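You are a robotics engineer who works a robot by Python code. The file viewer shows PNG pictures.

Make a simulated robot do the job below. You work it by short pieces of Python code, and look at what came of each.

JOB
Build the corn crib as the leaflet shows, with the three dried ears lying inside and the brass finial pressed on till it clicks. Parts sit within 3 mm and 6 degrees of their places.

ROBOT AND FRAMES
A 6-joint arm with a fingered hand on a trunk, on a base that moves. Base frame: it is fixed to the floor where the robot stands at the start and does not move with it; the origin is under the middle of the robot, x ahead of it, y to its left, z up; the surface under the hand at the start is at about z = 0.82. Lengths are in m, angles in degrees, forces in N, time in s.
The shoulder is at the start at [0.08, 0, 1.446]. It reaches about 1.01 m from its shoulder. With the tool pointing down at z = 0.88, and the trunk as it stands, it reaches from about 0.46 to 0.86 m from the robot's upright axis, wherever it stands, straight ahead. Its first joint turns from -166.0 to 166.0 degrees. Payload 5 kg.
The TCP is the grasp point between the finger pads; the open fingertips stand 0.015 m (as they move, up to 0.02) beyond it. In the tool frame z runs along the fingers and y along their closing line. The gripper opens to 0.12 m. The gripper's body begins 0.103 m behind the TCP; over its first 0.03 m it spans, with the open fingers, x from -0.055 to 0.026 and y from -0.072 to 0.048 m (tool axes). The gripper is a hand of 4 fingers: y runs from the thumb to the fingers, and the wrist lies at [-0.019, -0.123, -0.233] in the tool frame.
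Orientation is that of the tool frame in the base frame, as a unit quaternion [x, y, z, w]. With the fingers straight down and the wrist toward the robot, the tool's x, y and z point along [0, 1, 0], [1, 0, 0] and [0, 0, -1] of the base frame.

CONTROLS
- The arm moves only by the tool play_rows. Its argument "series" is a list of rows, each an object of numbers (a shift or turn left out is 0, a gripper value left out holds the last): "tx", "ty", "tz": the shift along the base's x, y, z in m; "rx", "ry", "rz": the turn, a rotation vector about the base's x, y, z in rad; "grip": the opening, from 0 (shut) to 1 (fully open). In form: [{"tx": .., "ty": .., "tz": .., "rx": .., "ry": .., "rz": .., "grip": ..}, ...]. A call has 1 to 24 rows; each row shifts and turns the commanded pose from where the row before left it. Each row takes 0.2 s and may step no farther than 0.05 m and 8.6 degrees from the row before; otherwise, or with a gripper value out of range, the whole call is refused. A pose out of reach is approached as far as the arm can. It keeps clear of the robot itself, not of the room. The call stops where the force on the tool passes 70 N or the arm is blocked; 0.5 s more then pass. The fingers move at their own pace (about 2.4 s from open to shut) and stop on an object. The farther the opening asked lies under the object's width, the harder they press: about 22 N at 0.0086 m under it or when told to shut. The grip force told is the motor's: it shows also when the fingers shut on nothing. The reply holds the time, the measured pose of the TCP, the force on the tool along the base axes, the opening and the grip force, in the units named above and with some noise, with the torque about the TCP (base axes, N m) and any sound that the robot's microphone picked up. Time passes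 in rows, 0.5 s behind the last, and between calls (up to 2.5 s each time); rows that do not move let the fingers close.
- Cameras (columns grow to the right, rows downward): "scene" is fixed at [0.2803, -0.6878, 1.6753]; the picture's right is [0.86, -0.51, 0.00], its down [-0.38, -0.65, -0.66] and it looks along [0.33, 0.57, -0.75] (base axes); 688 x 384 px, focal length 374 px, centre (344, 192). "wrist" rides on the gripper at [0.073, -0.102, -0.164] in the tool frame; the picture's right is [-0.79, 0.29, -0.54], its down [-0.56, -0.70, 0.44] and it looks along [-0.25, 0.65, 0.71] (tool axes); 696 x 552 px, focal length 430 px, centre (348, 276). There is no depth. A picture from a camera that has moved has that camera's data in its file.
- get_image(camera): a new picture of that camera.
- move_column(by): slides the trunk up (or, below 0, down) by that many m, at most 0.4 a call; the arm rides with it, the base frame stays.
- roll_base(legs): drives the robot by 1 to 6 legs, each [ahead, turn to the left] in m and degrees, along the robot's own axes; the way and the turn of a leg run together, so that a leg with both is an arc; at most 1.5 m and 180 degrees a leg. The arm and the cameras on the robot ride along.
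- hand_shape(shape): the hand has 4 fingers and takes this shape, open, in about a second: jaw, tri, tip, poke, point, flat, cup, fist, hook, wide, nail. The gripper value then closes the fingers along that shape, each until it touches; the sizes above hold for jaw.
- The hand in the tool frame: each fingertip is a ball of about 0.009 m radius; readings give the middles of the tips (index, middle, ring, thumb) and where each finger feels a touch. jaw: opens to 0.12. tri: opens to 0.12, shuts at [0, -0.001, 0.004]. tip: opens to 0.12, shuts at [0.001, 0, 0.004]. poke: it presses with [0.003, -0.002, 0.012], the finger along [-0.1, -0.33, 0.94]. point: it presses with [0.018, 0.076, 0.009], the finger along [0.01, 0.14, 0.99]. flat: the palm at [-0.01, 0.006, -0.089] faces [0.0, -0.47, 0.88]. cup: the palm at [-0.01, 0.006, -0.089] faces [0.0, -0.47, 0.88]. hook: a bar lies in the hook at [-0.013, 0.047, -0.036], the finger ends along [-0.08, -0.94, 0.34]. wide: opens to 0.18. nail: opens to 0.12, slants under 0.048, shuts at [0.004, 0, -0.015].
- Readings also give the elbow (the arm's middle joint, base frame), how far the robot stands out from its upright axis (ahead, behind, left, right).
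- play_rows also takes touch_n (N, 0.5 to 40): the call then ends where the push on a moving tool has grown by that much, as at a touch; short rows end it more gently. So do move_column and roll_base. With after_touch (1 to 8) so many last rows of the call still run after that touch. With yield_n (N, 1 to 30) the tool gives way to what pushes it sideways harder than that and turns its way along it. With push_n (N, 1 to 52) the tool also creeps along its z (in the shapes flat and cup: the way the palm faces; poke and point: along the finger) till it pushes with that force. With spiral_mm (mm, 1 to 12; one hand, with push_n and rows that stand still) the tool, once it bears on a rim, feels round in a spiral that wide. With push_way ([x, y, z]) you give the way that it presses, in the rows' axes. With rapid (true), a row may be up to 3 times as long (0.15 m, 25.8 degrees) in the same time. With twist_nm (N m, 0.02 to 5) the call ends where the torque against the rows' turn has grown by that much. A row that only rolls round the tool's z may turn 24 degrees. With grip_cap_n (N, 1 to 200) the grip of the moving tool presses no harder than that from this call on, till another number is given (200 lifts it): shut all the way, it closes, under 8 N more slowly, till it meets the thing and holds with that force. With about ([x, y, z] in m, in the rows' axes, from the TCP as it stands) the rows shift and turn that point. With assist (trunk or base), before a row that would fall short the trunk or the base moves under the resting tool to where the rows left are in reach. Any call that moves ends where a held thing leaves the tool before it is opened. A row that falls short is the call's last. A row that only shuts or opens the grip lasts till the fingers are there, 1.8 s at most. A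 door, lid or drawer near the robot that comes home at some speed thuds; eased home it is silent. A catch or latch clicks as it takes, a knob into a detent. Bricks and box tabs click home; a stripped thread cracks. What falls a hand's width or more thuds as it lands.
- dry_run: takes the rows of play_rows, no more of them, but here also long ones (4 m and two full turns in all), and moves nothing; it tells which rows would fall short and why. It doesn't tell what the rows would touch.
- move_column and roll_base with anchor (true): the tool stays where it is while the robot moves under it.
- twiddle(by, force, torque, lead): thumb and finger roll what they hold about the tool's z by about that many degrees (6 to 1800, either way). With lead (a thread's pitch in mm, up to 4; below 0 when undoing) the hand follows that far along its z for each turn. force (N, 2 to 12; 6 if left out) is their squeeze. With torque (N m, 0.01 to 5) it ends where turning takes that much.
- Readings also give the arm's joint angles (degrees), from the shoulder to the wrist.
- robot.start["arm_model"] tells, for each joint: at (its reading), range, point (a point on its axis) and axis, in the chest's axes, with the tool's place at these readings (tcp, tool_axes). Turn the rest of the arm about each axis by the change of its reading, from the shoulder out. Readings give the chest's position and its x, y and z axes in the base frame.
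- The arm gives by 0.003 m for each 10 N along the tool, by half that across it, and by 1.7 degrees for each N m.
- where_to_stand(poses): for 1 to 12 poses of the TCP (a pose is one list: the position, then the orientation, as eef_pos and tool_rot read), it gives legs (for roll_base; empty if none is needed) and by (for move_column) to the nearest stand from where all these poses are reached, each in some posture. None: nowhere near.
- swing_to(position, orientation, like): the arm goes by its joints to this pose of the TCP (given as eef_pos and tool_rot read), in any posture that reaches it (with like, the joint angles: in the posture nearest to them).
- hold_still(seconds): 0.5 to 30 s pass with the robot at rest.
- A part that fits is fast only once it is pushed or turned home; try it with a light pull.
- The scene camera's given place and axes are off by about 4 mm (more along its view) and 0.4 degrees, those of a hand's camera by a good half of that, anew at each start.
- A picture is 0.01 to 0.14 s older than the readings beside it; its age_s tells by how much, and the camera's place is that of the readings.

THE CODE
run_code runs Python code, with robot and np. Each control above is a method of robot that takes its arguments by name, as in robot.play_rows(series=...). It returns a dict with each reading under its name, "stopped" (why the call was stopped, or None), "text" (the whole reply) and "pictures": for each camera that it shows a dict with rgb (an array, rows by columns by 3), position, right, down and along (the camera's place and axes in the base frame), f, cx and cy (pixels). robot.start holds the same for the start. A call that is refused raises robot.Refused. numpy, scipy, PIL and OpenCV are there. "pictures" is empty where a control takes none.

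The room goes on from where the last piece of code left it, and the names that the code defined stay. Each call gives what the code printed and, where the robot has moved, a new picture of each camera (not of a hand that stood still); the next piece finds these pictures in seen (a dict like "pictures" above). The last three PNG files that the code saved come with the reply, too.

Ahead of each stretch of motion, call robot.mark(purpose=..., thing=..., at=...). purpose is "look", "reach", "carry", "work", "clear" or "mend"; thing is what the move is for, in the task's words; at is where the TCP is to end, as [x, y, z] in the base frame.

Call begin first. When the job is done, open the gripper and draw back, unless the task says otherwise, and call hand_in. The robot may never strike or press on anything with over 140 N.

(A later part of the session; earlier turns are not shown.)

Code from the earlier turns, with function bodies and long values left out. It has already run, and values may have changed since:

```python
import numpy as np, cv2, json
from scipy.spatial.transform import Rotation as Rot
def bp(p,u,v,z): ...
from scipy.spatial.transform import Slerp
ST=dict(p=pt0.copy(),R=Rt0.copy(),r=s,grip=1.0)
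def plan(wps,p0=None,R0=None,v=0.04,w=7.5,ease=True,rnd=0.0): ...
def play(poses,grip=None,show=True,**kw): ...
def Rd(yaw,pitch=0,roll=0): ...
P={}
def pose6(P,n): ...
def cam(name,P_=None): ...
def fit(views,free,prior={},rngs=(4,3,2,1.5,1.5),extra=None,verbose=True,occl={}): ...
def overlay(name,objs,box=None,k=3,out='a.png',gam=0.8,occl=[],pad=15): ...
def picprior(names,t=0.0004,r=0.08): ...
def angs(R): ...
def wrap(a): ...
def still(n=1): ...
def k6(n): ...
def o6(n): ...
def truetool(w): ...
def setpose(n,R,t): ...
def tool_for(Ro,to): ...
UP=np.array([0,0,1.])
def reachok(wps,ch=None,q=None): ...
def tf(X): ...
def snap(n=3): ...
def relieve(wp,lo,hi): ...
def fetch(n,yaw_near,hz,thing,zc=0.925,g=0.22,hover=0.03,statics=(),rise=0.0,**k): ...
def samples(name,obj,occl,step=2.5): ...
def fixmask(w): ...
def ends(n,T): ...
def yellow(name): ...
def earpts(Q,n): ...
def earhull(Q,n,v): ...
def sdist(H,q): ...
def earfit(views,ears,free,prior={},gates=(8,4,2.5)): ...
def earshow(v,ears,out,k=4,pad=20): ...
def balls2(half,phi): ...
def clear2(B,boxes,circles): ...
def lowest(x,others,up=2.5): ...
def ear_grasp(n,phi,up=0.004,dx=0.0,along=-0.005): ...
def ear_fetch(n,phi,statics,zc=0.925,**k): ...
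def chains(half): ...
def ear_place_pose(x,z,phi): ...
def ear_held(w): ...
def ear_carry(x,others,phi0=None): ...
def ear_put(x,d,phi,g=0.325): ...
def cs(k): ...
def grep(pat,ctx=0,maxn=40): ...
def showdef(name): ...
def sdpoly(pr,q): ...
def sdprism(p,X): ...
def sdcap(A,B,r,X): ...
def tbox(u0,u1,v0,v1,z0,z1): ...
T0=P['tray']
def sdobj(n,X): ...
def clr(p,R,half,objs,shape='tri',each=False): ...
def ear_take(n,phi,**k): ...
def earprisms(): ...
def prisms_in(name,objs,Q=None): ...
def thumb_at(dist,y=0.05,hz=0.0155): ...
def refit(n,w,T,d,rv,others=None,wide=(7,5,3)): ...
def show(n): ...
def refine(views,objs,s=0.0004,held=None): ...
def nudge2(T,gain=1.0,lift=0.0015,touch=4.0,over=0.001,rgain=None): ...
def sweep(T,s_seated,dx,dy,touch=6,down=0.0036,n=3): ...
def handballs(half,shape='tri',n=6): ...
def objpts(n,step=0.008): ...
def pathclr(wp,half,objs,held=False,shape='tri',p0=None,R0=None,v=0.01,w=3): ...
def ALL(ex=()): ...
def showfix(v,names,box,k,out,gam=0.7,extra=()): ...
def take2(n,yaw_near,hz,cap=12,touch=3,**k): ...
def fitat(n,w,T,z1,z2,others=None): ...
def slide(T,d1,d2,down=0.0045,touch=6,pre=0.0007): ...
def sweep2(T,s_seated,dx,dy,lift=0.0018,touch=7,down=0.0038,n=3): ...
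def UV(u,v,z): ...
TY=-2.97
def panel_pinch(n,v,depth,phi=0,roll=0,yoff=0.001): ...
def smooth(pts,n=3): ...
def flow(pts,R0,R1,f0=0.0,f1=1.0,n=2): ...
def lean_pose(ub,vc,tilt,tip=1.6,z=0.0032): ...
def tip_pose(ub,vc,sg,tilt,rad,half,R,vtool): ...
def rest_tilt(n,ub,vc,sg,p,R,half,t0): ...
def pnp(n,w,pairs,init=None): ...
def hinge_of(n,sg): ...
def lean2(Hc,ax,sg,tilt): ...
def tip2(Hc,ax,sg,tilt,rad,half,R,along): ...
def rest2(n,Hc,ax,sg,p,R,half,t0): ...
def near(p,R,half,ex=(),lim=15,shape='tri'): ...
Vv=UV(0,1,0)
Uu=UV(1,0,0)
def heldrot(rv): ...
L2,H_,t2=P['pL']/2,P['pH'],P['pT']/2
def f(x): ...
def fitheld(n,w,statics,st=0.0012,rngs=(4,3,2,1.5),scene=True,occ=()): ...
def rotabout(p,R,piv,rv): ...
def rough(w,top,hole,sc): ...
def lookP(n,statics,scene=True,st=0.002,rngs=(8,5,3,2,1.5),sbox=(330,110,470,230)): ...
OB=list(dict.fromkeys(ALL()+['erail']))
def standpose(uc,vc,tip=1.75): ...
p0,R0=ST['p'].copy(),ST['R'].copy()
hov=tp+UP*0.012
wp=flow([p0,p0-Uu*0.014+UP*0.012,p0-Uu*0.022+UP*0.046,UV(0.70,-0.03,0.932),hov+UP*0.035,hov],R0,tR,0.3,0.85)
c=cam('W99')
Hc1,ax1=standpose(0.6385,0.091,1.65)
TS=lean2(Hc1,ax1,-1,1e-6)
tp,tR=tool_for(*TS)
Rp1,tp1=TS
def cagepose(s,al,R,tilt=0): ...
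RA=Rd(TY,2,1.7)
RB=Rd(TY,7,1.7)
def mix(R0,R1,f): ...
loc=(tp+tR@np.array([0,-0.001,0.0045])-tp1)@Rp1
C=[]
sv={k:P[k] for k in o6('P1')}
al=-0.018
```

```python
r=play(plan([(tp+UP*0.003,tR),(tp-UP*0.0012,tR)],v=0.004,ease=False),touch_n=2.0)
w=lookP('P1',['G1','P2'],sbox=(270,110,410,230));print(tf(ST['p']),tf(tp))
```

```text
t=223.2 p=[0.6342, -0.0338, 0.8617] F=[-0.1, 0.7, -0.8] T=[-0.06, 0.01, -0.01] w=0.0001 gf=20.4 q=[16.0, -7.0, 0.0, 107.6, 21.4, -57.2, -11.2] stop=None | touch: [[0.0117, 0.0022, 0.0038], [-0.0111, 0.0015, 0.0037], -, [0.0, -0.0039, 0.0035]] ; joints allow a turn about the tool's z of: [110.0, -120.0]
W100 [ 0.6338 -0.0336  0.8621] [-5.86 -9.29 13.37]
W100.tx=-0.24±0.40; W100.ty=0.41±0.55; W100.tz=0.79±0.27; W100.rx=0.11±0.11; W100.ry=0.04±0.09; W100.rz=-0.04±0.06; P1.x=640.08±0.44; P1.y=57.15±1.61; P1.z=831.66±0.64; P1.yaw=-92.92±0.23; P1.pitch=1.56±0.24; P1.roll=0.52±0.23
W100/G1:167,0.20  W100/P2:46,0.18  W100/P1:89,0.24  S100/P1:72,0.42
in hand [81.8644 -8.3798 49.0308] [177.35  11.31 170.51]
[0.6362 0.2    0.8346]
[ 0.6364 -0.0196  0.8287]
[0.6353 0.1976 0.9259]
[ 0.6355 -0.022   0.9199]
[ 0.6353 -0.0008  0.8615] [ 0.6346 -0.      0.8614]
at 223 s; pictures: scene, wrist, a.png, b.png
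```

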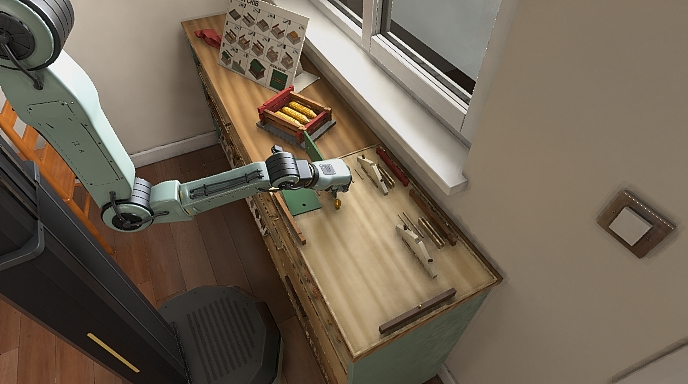

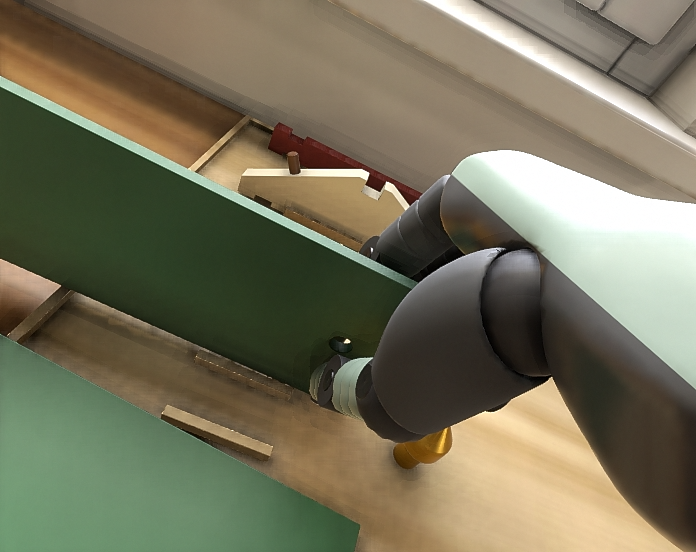

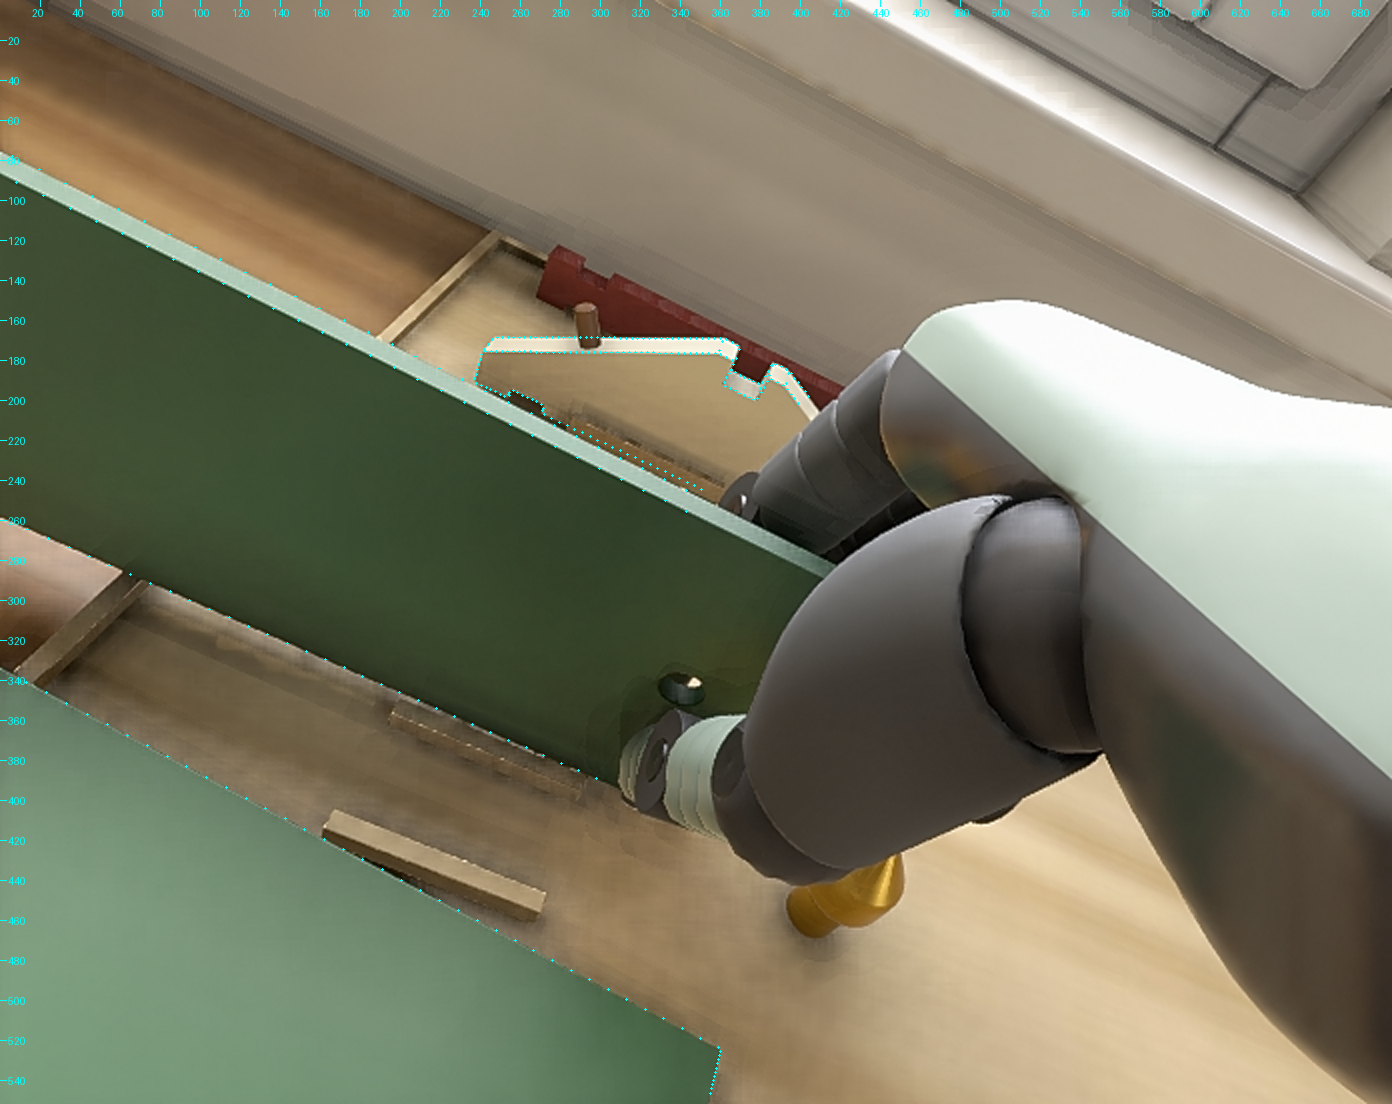

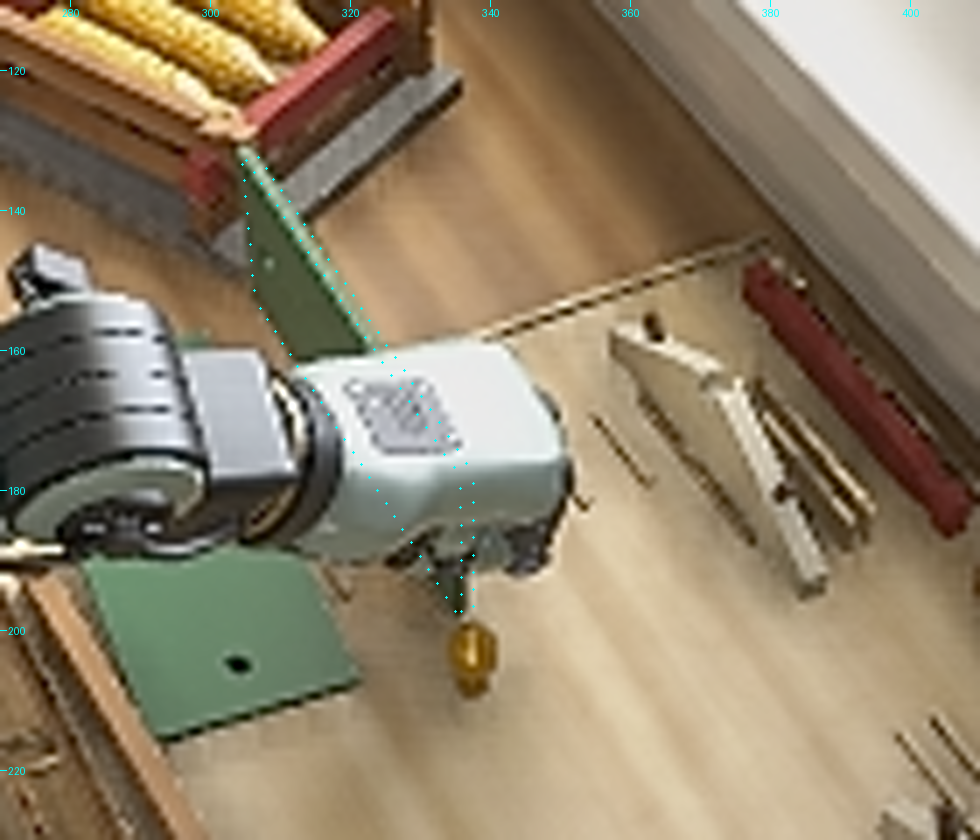

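```python
p0,R0=ST['p'].copy(),ST['R'].copy()
r=play([(p0-UP*0.0012,R0),(p0-UP*0.0024,R0)],touch_n=2.0)
r=play(still(2),grip=[0.125,None])
w=snap();fit({w:['G1','P2']},k6(w),picprior([w],0.0012,0.2),rngs=(5,3),verbose=False,occl={w:['P1']})
fit({w:['G1','P2','P1'],'S'+w[1:]:['P1']},k6(w)+o6('P1'),{**picprior([w],0.0012,0.2),'P1.z':(0.8314,0.0004),'P1.y':(P['P1.y'],0.001),'P1.pitch':(1.65,0.1)},rngs=(8,5,3,2,1.5));ST['p'],ST['R']=truetool(w)
overlay(w,['G1','P2','P1'],box=(0,0,696,552),k=2);print(tf(pose6(P,'P1')[1]),ST['r']['fingertips'],ST['r'].get('touch'))
```

```text
t=223.8 p=[0.6336, -0.0348, 0.861] F=[0.4, 0.0, 2.3] T=[-0.03, 0.03, -0.01] w=0.0001 gf=19.8 q=[16.0, -7.0, 0.0, 107.2, 21.6, -56.9, -11.3] stop=None | touch: [[0.0109, 0.0025, 0.0041], [-0.0105, 0.0024, 0.0035], -, [0.0002, -0.0033, 0.0034]] ; joints allow a turn about the tool's z of: [110.0, -120.0]
t=225.3 p=[0.6338, -0.0343, 0.8595] F=[-0.6, -0.4, -0.2] T=[0.04, 0.01, 0.04] w=0.0145 gf=0.1 q=[16.0, -7.0, 0.0, 107.0, 21.7, -56.8, -11.4] stop=None | mean force: [0.01, 0.06, 0.57] ; joints allow a turn about the tool's z of: [110.0, -120.0]
W101 [ 0.6334 -0.0335  0.8594] [-5.86 -9.26 13.42]
W101.tx=-0.86±0.36; W101.ty=0.12±0.52; W101.tz=1.25±0.25; W101.rx=0.02±0.10; W101.ry=0.14±0.08; W101.rz=-0.05±0.06; P1.x=639.49±0.25; P1.y=57.23±0.93; P1.z=831.38±0.34; P1.yaw=-93.29±0.14; P1.pitch=1.68±0.09; P1.roll=-0.40±0.20
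W101/G1:155,0.24  W101/P2:47,0.17  W101/P1:88,0.25  S101/P1:73,0.29
[0.6357 0.0903 0.8314] [[0.011, 0.0172, 0.005], [-0.0111, 0.0168, 0.0053], [-0.0329, -0.0077, -0.0665], [-0.0002, -0.018, 0.004]] None
at 225 s; pictures: scene, wrist, a.png
```

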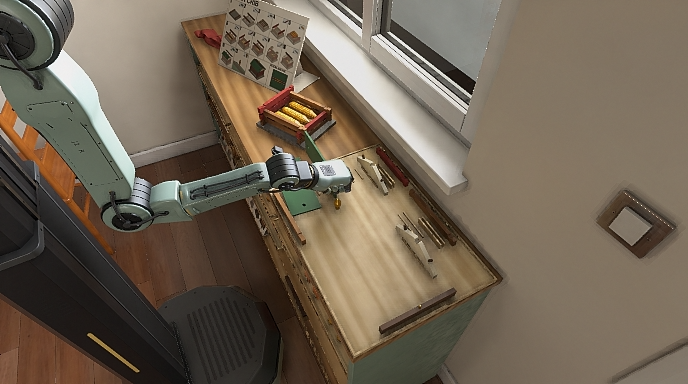

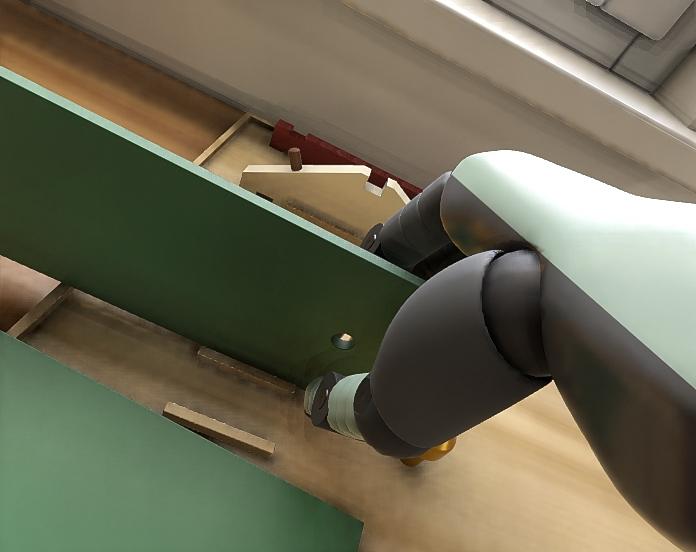

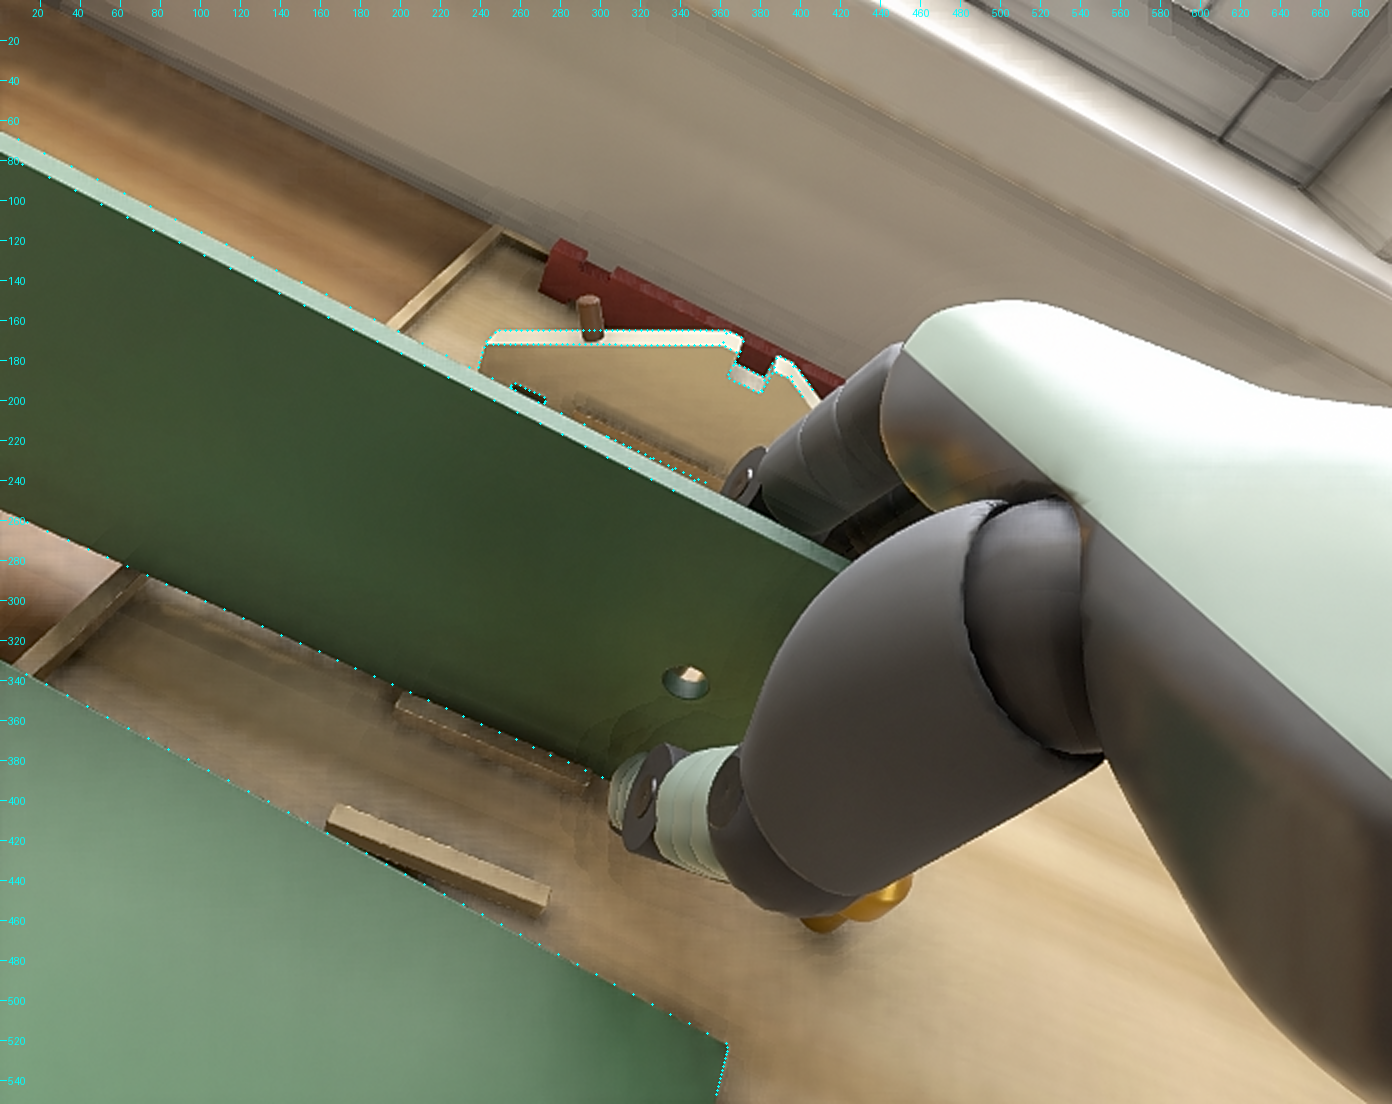

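```python
Hc1,ax1=hinge_of('P1',-1);print(tf(Hc1));tR=ST['R'].copy()
yw=wrap(P['P1.yaw']+90);RA=Rd(yw,2,1.7);RB=Rd(yw,7,1.7)
C=[]
for s,al_,f_ in((0.033,0.0895,0.03),(0.046,0.0895,0.15),(0.060,0.089,0.3),(0.071,0.085,0.48),(0.075,0.072,0.66),(0.076,0.048,0.85),(0.076,0.020,1),(0.075,-0.003,1),(0.074,-0.014,1)):
    R=mix(tR,RA,f_);C.append((cagepose(s,al_,R),R))
print([near(p,R,17,[],14) for p,R in C])
al=-0.016;G=[None]*len(C)
for tl,rad,half,R in[(4,.074,17,RA),(9,.074,17,RA),(10,.074,17,RA),(13,.074,22,RA),(16,.0745,26,mix(RA,RB,.3)),(19,.075,30,mix(RA,RB,.6)),(23,.0755,34,RB),(27,.076,38,RB),(31,.077,42,RB),(34,.0775,46,RB)]:
    C.append((tip2(Hc1,ax1,-1,tl,rad,half,R,al),R));G.append(None if half==17 else min(0.617,(2*(half+6)-18)/120))
print(np.round(tf(np.array([p for p,_ in C])),4),G)
r=play(C,grip=G)
w=snap();fit({w:['G1','P2']},k6(w),picprior([w],0.0012,0.2),rngs=(5,3),verbose=False,occl={w:['P1']})
setpose('P1',*lean2(Hc1,ax1,-1,34))
overlay(w,['G1','P2','P1'],box=(0,0,696,552),k=2);print(ST['r']['fingertips'],ST['r'].get('touch'))
```

```text
[0.6386 0.0903 0.8314]
[{'P1': 3.9, 'finial': 13.4}, {'P1': 4.1}, {'P1': 4.0}, {'P1': 3.9}, {'P1': 3.9}, {'P1': 3.9}, {'P1': 3.8}, {'P1': 3.8}, {'P1': 3.9}]
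[[ 0.6354 -0.0012  0.8662]
 [ 0.6355 -0.0014  0.8792]
 [ 0.6357 -0.0012  0.8932]
 [ 0.6358  0.0026  0.9044]
 [ 0.6361  0.0157  0.9087]
 [ 0.6364  0.0398  0.9104]
 [ 0.6367  0.0679  0.9112]
 [ 0.6368  0.091   0.9109]
 [ 0.6369  0.102   0.9102]
 [ 0.6377  0.1039  0.9118]
 [ 0.644   0.104   0.9103]
 [ 0.6452  0.104   0.9099]
 [ 0.6439  0.104   0.9088]
 [ 0.6438  0.104   0.9086]
 [ 0.6438  0.1041  0.9084]
 [ 0.6449  0.1041  0.9078]
 [ 0.6457  0.1042  0.9059]
 [ 0.6465  0.1042  0.9041]
 [ 0.6459  0.1043  0.9024]] [None, None, None, None, None, None, None, None, None, None, None, None, 0.31666666666666665, 0.38333333333333336, 0.45, 0.5166666666666667, 0.5833333333333334, 0.617, 0.617]
t=229.6 p=[0.6482, 0.0721, 0.9021] F=[0.0, -0.1, -0.6] T=[0.03, 0.03, 0.02] w=0.0638 gf=0.0 q=[-6.9, 5.8, 0.0, 108.3, -3.7, -84.5, 10.3] stop=None | joints allow a turn about the tool's z of: [70.0, -110.0]
W102 [0.6484 0.0722 0.9026] [-3.43  7.15  1.7 ]
[[0.0111, 0.0423, 0.0053], [-0.0116, 0.0432, 0.0046], [-0.0333, -0.0078, -0.065], [0.0001, -0.0439, 0.0039]] None
at 230 s; pictures: scene, wrist, a.png
```

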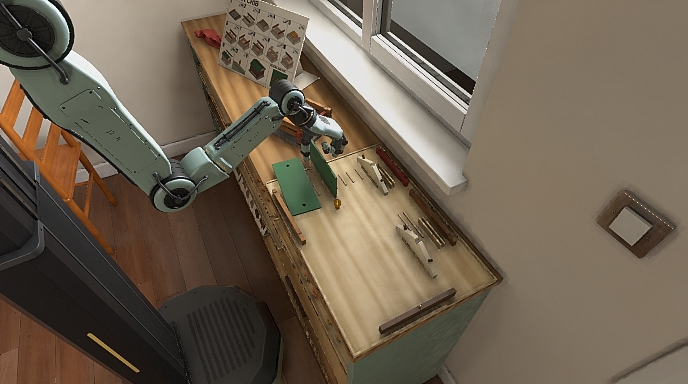

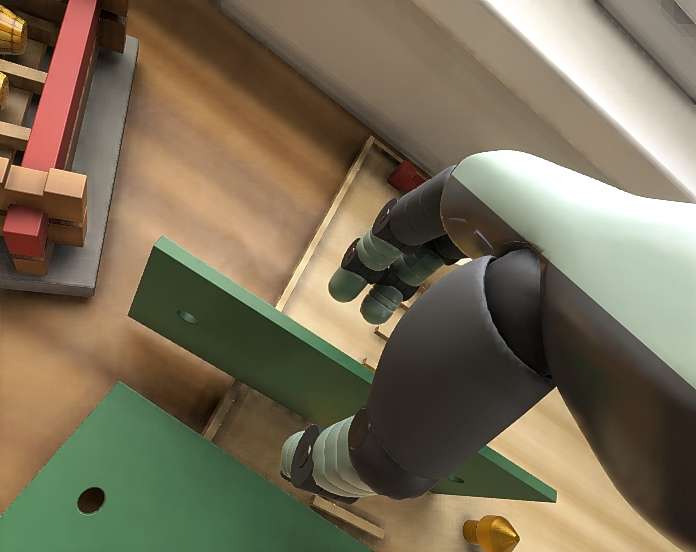

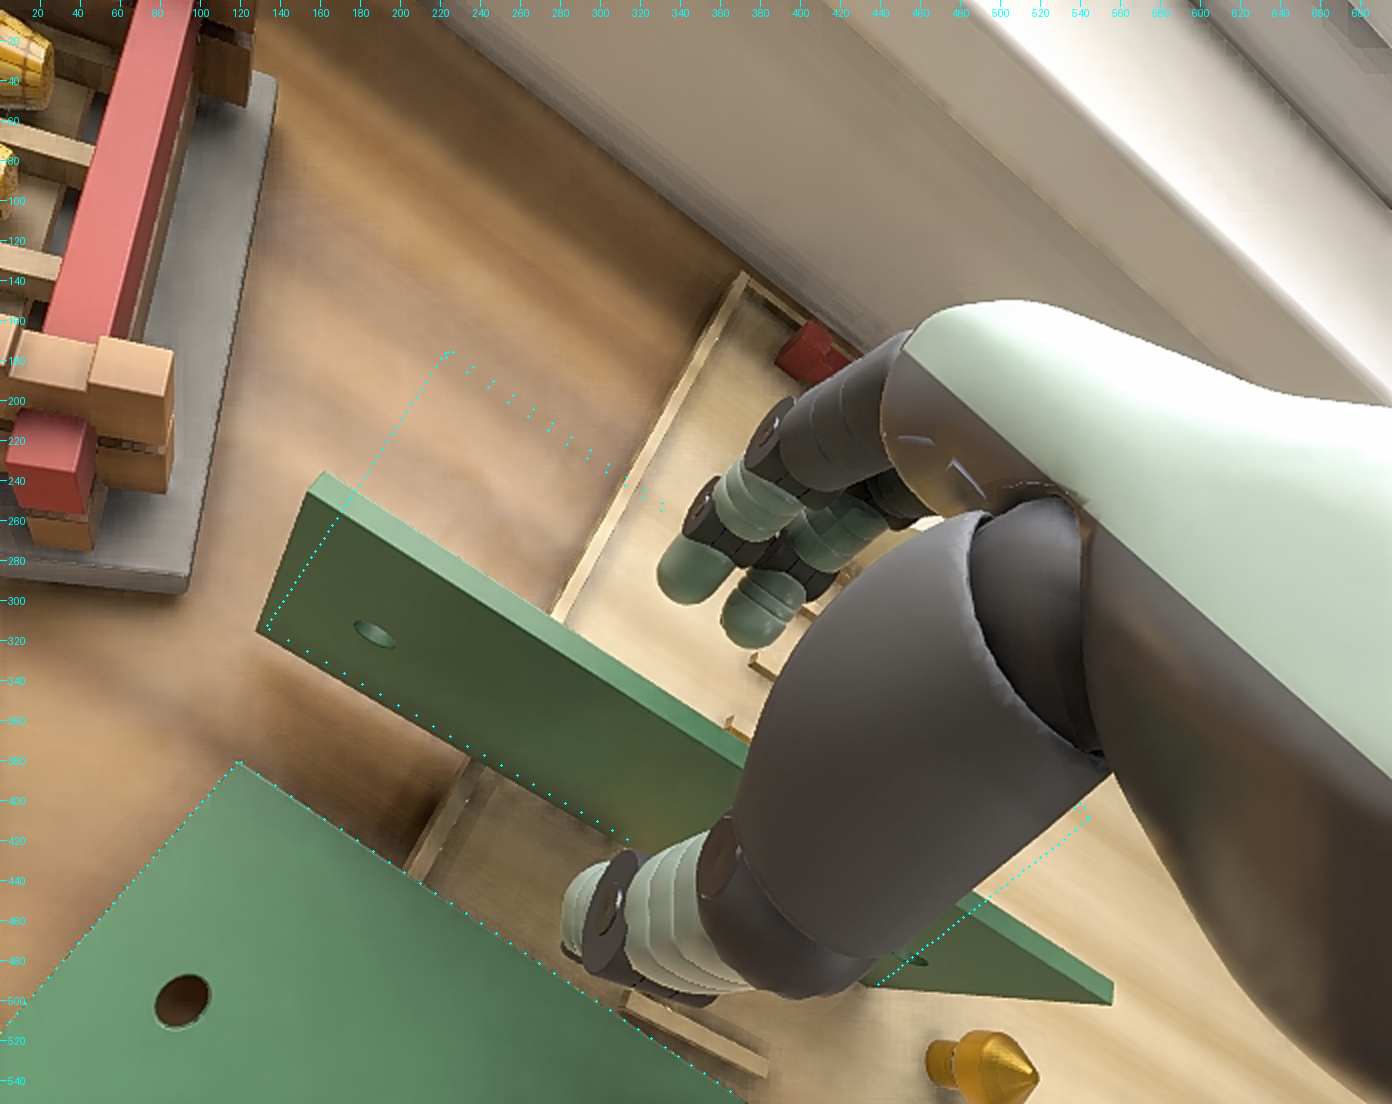

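```python
setpose('P1',*lean2(Hc1,ax1,-1,1e-6))
fit({w:['G1','P2','P1','slab','R2','B2']},k6(w)+o6('P1'),{**picprior([w],0.0012,0.2),'P1.z':(0.8314,0.0004),'P1.pitch':(1.65,0.1)},rngs=(5,3,2,1.5));ST['p'],ST['R']=truetool(w)
Hc1,ax1=hinge_of('P1',-1);print(tf(Hc1),tf(ST['p']))
p=tip2(Hc1,ax1,-1,12,0.074,15,RB,al);print(tf(p),rest2('P1',Hc1,ax1,-1,p,RB,15,3))
robot.mark(purpose='carry',thing='second green roof panel (laid aside flat)',at=UV(0.697,0.105,0.857).tolist())
r=play([((ST['p']+p)/2,RB),(p,RB),(p,RB)],grip=[0.3,0.2,0.1])
w=snap();fit({w:['G1','P2','slab','R2','B2']},k6(w),picprior([w],0.0012,0.2),rngs=(5,3),verbose=False,occl={w:['P1']})
setpose('P1',*lean2(Hc1,ax1,-1,12))
overlay(w,['G1','P2','P1'],box=(0,0,696,552),k=2);print(ST['r']['fingertips'],ST['r'].get('touch'))
```

```text
W102.tx=1.11±0.23; W102.ty=1.00±0.25; W102.tz=1.43±0.16; W102.rx=0.18±0.05; W102.ry=-0.20±0.05; W102.rz=0.03±0.04; P1.x=639.25±0.12; P1.y=58.88±0.11; P1.z=830.94±0.26; P1.yaw=-93.23±0.05; P1.pitch=1.81±0.09; P1.roll=-0.16±0.10
W102/P2:70,0.16  W102/P1:151,0.29  W102/slab:263,0.34  W102/R2:194,0.23  W102/B2:128,0.58
[0.6382 0.0919 0.8309] [0.6445 0.1048 0.9014]
[0.65   0.1054 0.9098] (np.float64(12.0), np.float64(4.7))
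t=231.4 p=[0.6557, 0.0701, 0.9113] F=[0.2, -0.5, -0.2] T=[0.02, 0.01, 0.01] w=0.0121 gf=0.1 q=[-7.0, 7.3, 0.0, 108.2, -4.1, -86.1, 10.1] stop=None | joints allow a turn about the tool's z of: [70.0, -110.0]
W103 [0.6556 0.071  0.9115] [-3.38  7.38  1.32]
[[0.0113, 0.0144, 0.0041], [-0.0109, 0.0143, 0.0051], [-0.0335, -0.0096, -0.0657], [-0.0006, -0.0134, 0.0032]] None
at 232 s; pictures: scene, wrist, a.png
```

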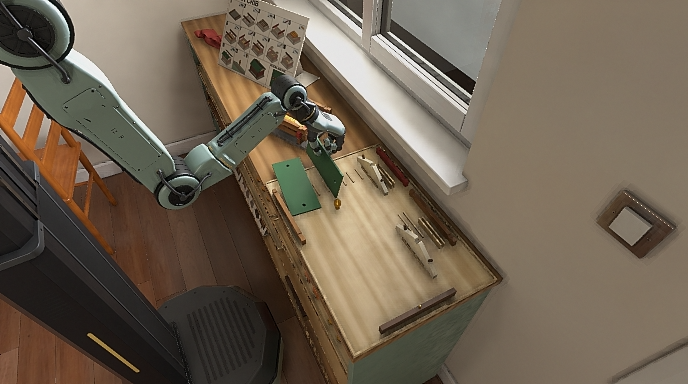

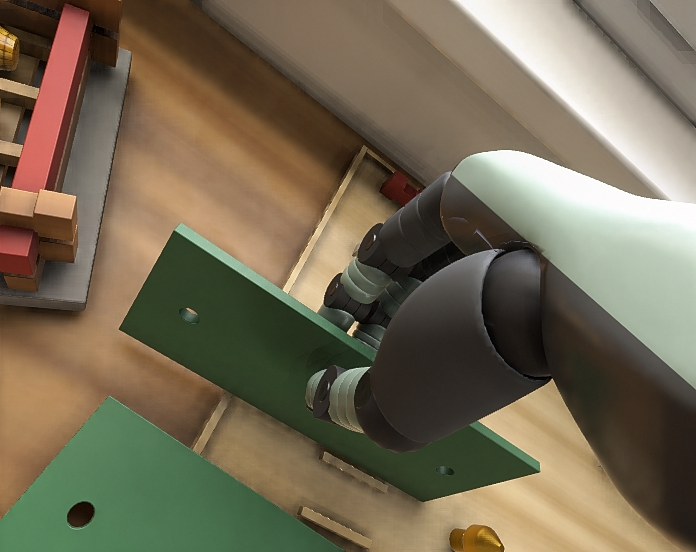

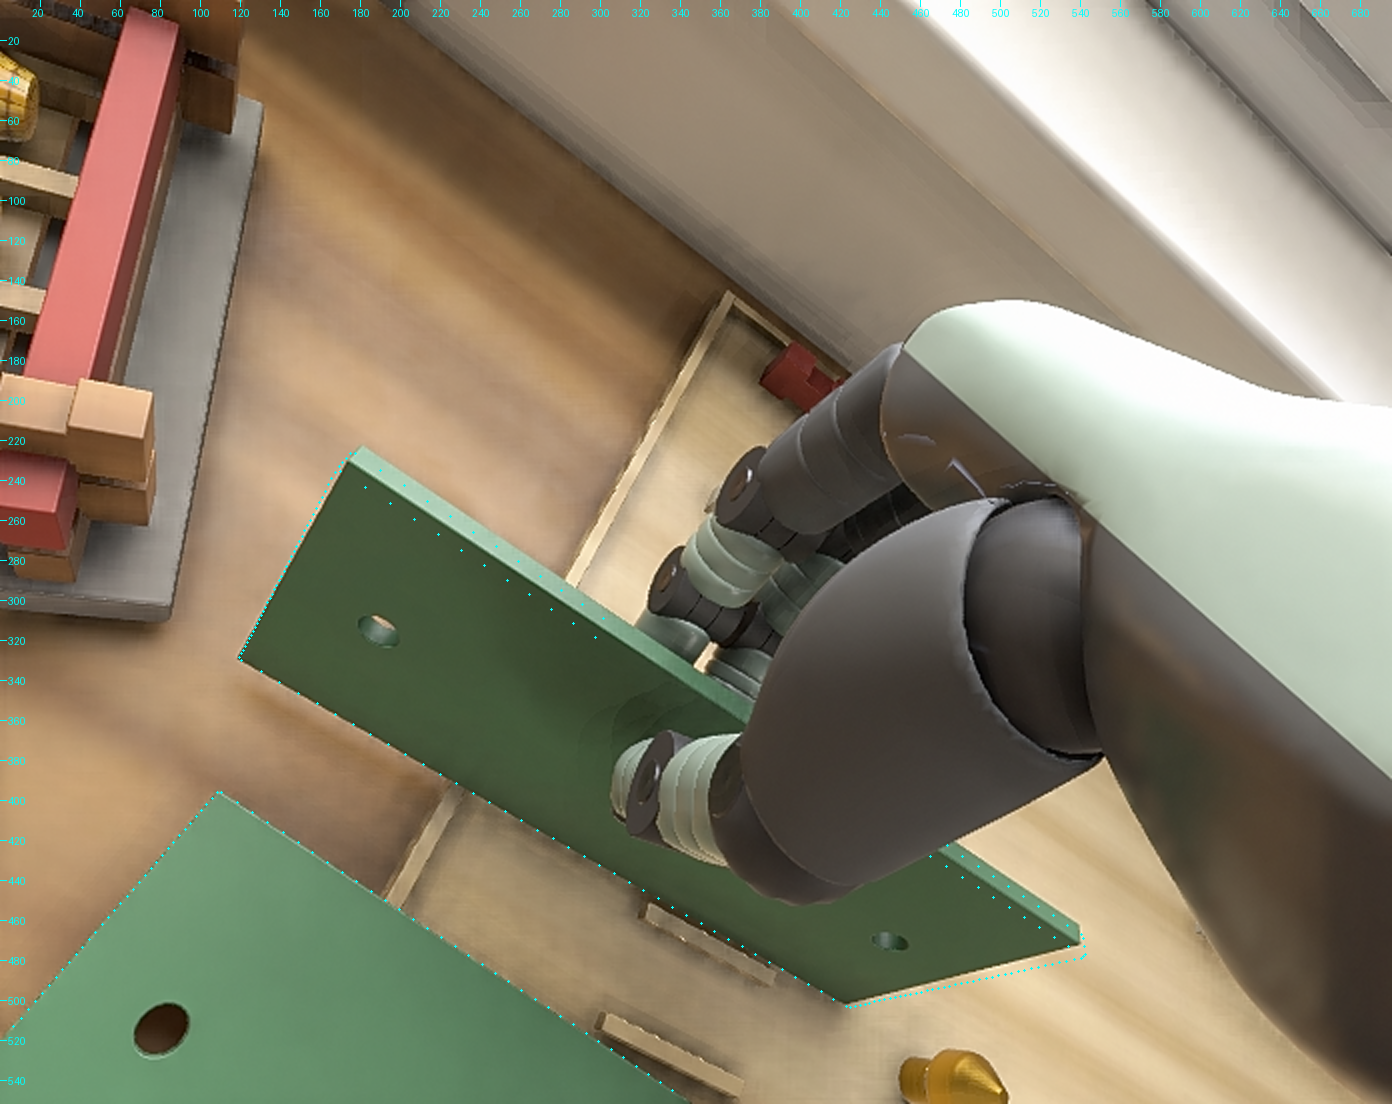

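```python
fit({w:['G1','P2','P1','slab','R2']},k6(w)+o6('P1'),{**picprior([w],0.0012,0.2),'P1.pitch':(1.7,0.1)},rngs=(7,5,3,2,1.5));ST['p'],ST['R']=truetool(w)
Hc1,ax1=hinge_of('P1',-1);print(tf(Hc1),tf(ST['p']))
p0=ST['p'].copy();pa=tip2(Hc1,ax1,-1,33,0.083,46,RB,al);print(tf(pa))
for h in(15,22,29,36,46): print(h,rest2('P1',Hc1,ax1,-1,pa,RB,h,3))
C=[(p0+(pa-p0)*f_,RB) for f_ in(0.05,0.15,0.3,0.45,0.6,0.8,1)]+[(tip2(Hc1,ax1,-1,tl,rad,46,RB,al),RB) for tl,rad in((35,.0825),(38,.082),(42,.082),(47,.082))]
r=play(C,grip=[0.617]+[None]*(len(C)-1))
w=snap();fit({w:['P2','slab','R2']},k6(w),picprior([w],0.0012,0.2),rngs=(5,3),verbose=False,occl={w:['P1']})
setpose('P1',*lean2(Hc1,ax1,-1,47))
overlay(w,['G1','P2','P1'],box=(0,0,696,552),k=2);print(ST['r']['fingertips'],ST['r'].get('touch'))
```

```text
W103.tx=-0.23±0.29; W103.ty=-0.44±0.33; W103.tz=0.97±0.20; W103.rx=-0.03±0.06; W103.ry=-0.12±0.06; W103.rz=0.01±0.04; P1.x=639.47±0.12; P1.y=59.08±0.09; P1.z=831.52±0.37; P1.yaw=-93.14±0.06; P1.pitch=1.86±0.08; P1.roll=-13.99±0.11
W103/P2:68,0.20  W103/P1:169,0.19  W103/slab:263,0.36  W103/R2:214,0.23
[0.6384 0.0921 0.8308] [0.6516 0.1053 0.9106]
[0.6476 0.1059 0.9074]
15 (np.float64(10.5), np.float64(4.9))
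22 (np.float64(16.0), np.float64(4.6))
29 (np.float64(21.5), np.float64(3.6))
36 (np.float64(26.5), np.float64(5.2))
46 (np.float64(33.0), np.float64(12.4))
t=234.1 p=[0.664, 0.0712, 0.8921] F=[0.0, 0.0, -0.5] T=[-0.01, 0.01, 0.04] w=0.0729 gf=0.0 q=[-7.0, 7.2, 0.0, 104.7, -4.0, -82.0, 10.4] stop=None | joints allow a turn about the tool's z of: [80.0, -120.0]
W104 [0.6645 0.0721 0.8928] [-3.36  6.84  1.55]
[[0.0105, 0.0456, 0.0055], [-0.0115, 0.0458, 0.0046], [-0.0333, -0.0072, -0.0656], [0.0003, -0.0469, 0.0037]] None
at 234 s; pictures: scene, wrist, a.png
```

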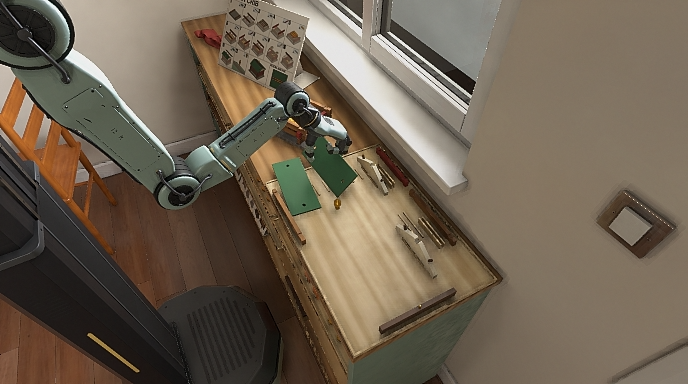

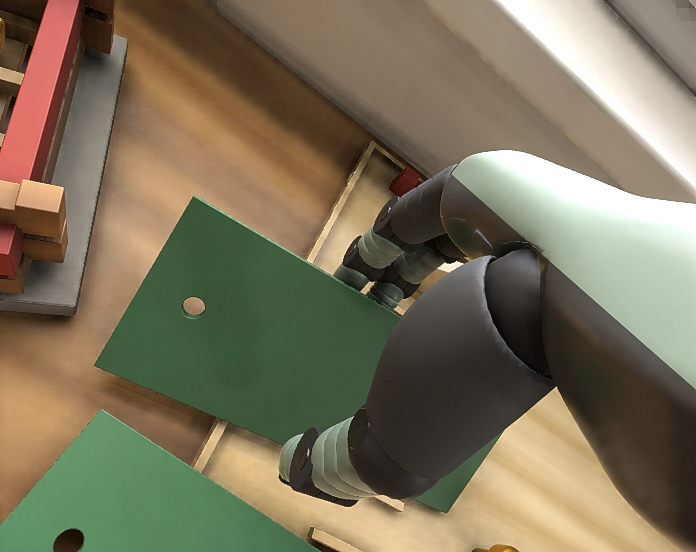

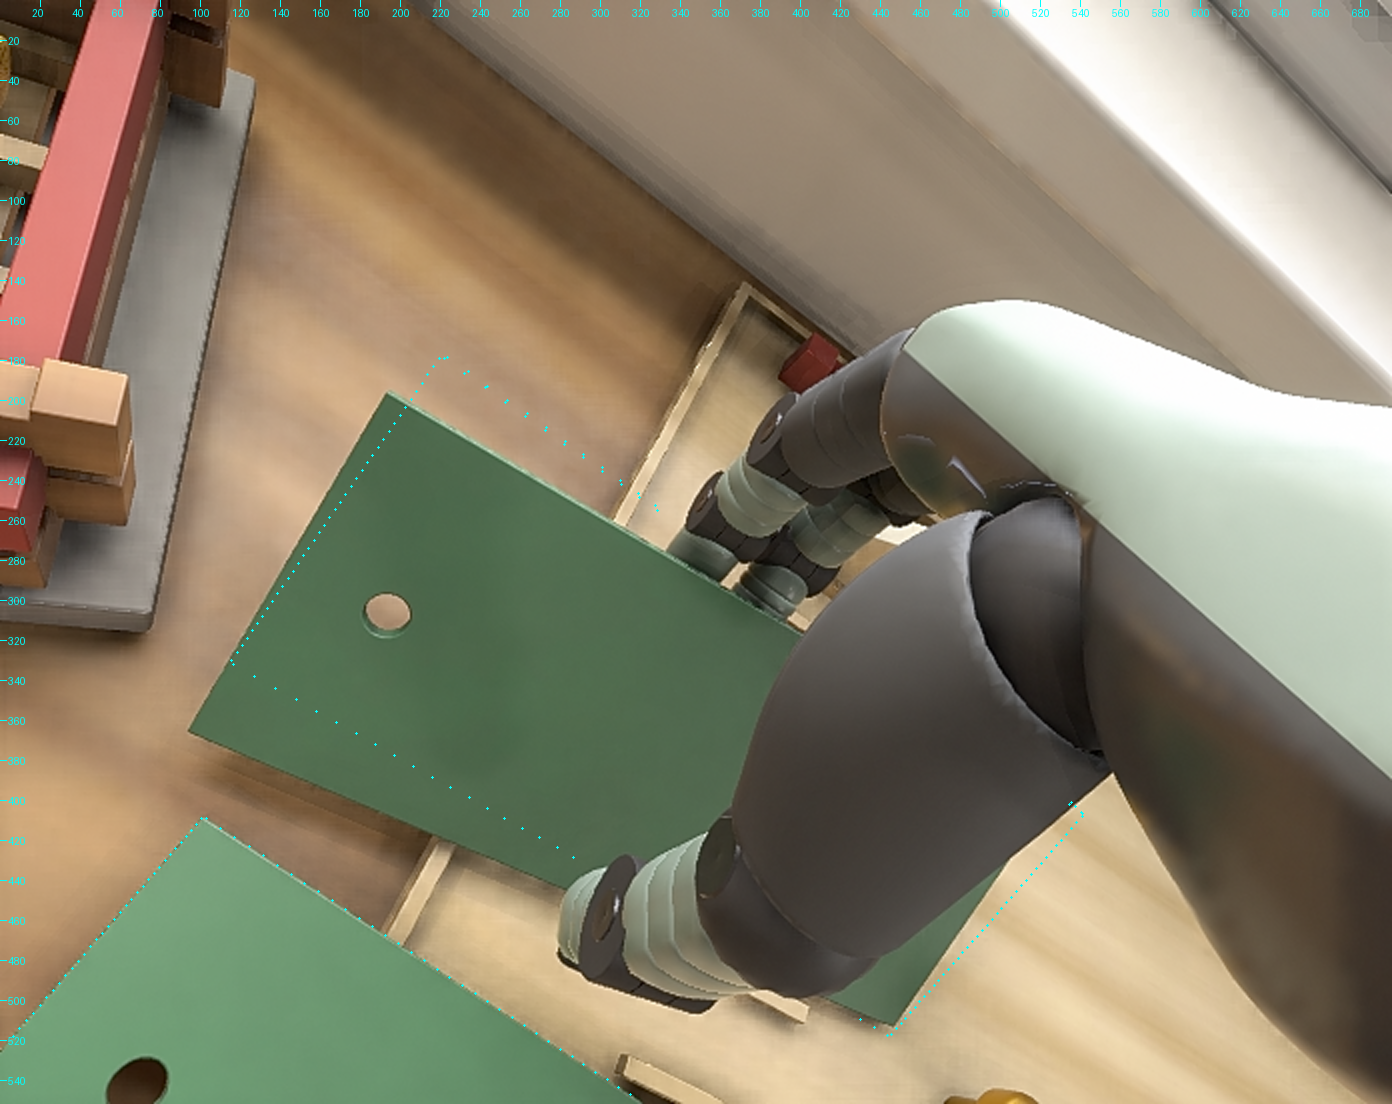

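```python
pnp('P1',w,[((-L2,-t2,0),(94,365.5)),((-L2,-t2,H_),(193,196.5)),((L2,-t2,0),(446.5,512.5)),((-0.085,-t2,H_/2),(193.3,307.5))])
fit({w:['P2','P1','slab','R2']},k6(w)+o6('P1'),{**picprior([w],0.0012,0.2)},rngs=(5,3,2,1.5));ST['p'],ST['R']=truetool(w)
Rp,t_=pose6(P,'P1')
for X in((-L2,t2,0),(L2,t2,0),(-L2,t2,H_),(L2,t2,H_)): print(tf(t_+Rp@np.array(X)).round(4))
Hc1,ax1=hinge_of('P1',-1);print(tf(Hc1),(ST['p']-Hc1)@ax1,tf(ST['p']))
print((((np.array(ST['r']['fingertips'])@ST['R'].T+ST['p'])-t_)@Rp*1000).round(1))
overlay(w,['G1','P2','P1'],box=(0,0,696,552),k=2)
```

```text
pnp [  0.6328   0.058    0.8327 -87.451    2.2533 -51.3857] 0.013528855730413625
W104.tx=0.13±0.32; W104.ty=0.54±0.36; W104.tz=0.80±0.19; W104.rx=0.00±0.07; W104.ry=-0.21±0.07; W104.rz=0.04±0.05; P1.x=632.36±0.16; P1.y=58.10±0.11; P1.z=833.17±0.40; P1.yaw=-87.75±0.12; P1.pitch=2.04±0.16; P1.roll=-50.92±0.35
W104/P2:67,0.15  W104/P1:115,0.10  W104/slab:250,0.32  W104/R2:163,0.18
[0.6203 0.2003 0.8348]
[ 0.6403 -0.0183  0.827 ]
[0.6911 0.2047 0.8923]
[ 0.711  -0.0139  0.8845]
[0.6303 0.091  0.8309] -0.014915193520706362 [0.6597 0.1065 0.8917]
[[-20.8  12.5  90.3]
 [  1.1  10.6  89.4]
 [ 17.9 -77.7 101.4]
 [-19.9 -55.4  26.7]]
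at 234 s; pictures: a.png
```

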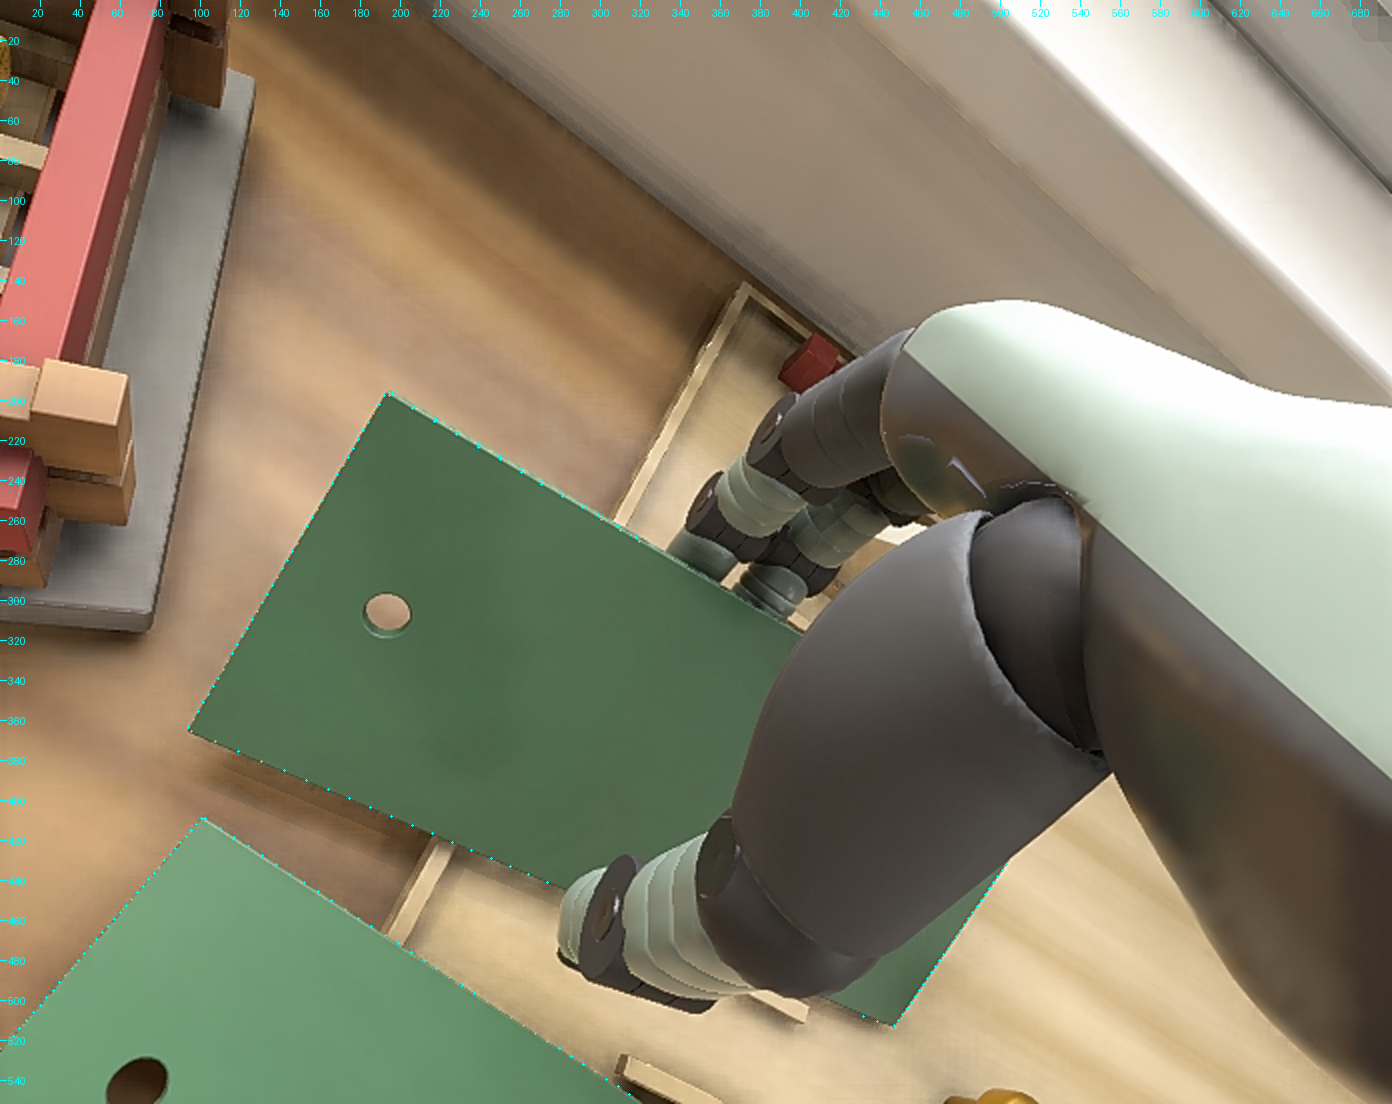

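```python
th0=-P['P1.roll'];E=lambda t:Hc1+lean2(Hc1,ax1,-1,t)[0][:,2]*H_
p0,R0=ST['p'].copy(),ST['R'].copy();C=[]
for i,t in enumerate((53,57,61.5,66,70,73,75.5,77)):
    p=p0+E(t)-E(th0)+Uu*0.0003*(i+1)-Vv*0.0004*(i+1);C.append((p,R0))
for du,dz in((0.002,-0.0005),(0.0045,-0.0008),(0.0075,-0.0005),(0.011,0.0005)): C.append((p+Uu*du+UP*dz,R0))
for p_,R in C: print(tf(p_).round(4),rest2('P1',Hc1,ax1,-1,p_,R,46,45),near(p_,R,46,['P1'],12))
```

```text
[0.662  0.1064 0.8891] (np.float64(51.75), np.float64(14.3)) {}
[0.666  0.1065 0.8839] (np.float64(56.0), np.float64(14.6)) {}
[0.6699 0.1067 0.8777] (np.float64(60.5), np.float64(14.3)) {}
[0.6733 0.1068 0.8713] (np.float64(65.25), np.float64(14.3)) {}
[0.676  0.1068 0.8654] (np.float64(69.25), np.float64(13.8)) {}
[0.6778 0.1067 0.8609] (np.float64(72.25), np.float64(11.4)) {'floor': 11.8, 'rim': 11.0}
[0.6791 0.1065 0.857 ] (np.float64(75.0), np.float64(7.9)) {'floor': 8.0, 'rim': 8.1}
[0.68   0.1063 0.8547] (np.float64(76.5), np.float64(5.7)) {'floor': 5.7, 'table': 10.0, 'rim': 6.6}
[0.682  0.1063 0.8542] (np.float64(78.25), np.float64(5.1)) {'floor': 5.2, 'table': 9.5, 'rim': 6.2}
[0.6845 0.1063 0.8539] (np.float64(80.0), np.float64(4.7)) {'floor': 4.9, 'table': 9.2, 'rim': 6.0}
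[0.6875 0.1063 0.8542] (np.float64(88.75), np.float64(6.7)) {'floor': 5.2, 'table': 9.5, 'rim': 6.2}
[0.691  0.1063 0.8552] (np.float64(88.75), np.float64(7.7)) {'floor': 6.2, 'table': 10.5, 'rim': 6.9}
at 234 s; pictures: none, as the robot has not moved
```

```python
r=play(C);print('sound' in r['text'])
w=snap();fit({w:['P2','slab','R2']},k6(w),picprior([w],0.0012,0.2),rngs=(5,3),verbose=False,occl={w:['P1']})
setpose('P1',*lean2(Hc1,ax1,-1,87))
overlay(w,['G1','P2','P1'],box=(0,0,696,552),k=2)
```

```text
t=236.8 p=[0.6955, 0.0686, 0.8555] F=[-0.1, 0.9, 0.4] T=[-0.01, 0.01, 0.0] w=0.073 gf=0.1 q=[-6.2, 10.3, 0.0, 94.3, -3.7, -74.7, 10.1] stop=None | joints allow a turn about the tool's z of: [120.0, -120.0]
False
W105 [0.6955 0.0694 0.856 ] [-3.35  6.79  1.55]
at 237 s; pictures: scene, wrist, a.png
```

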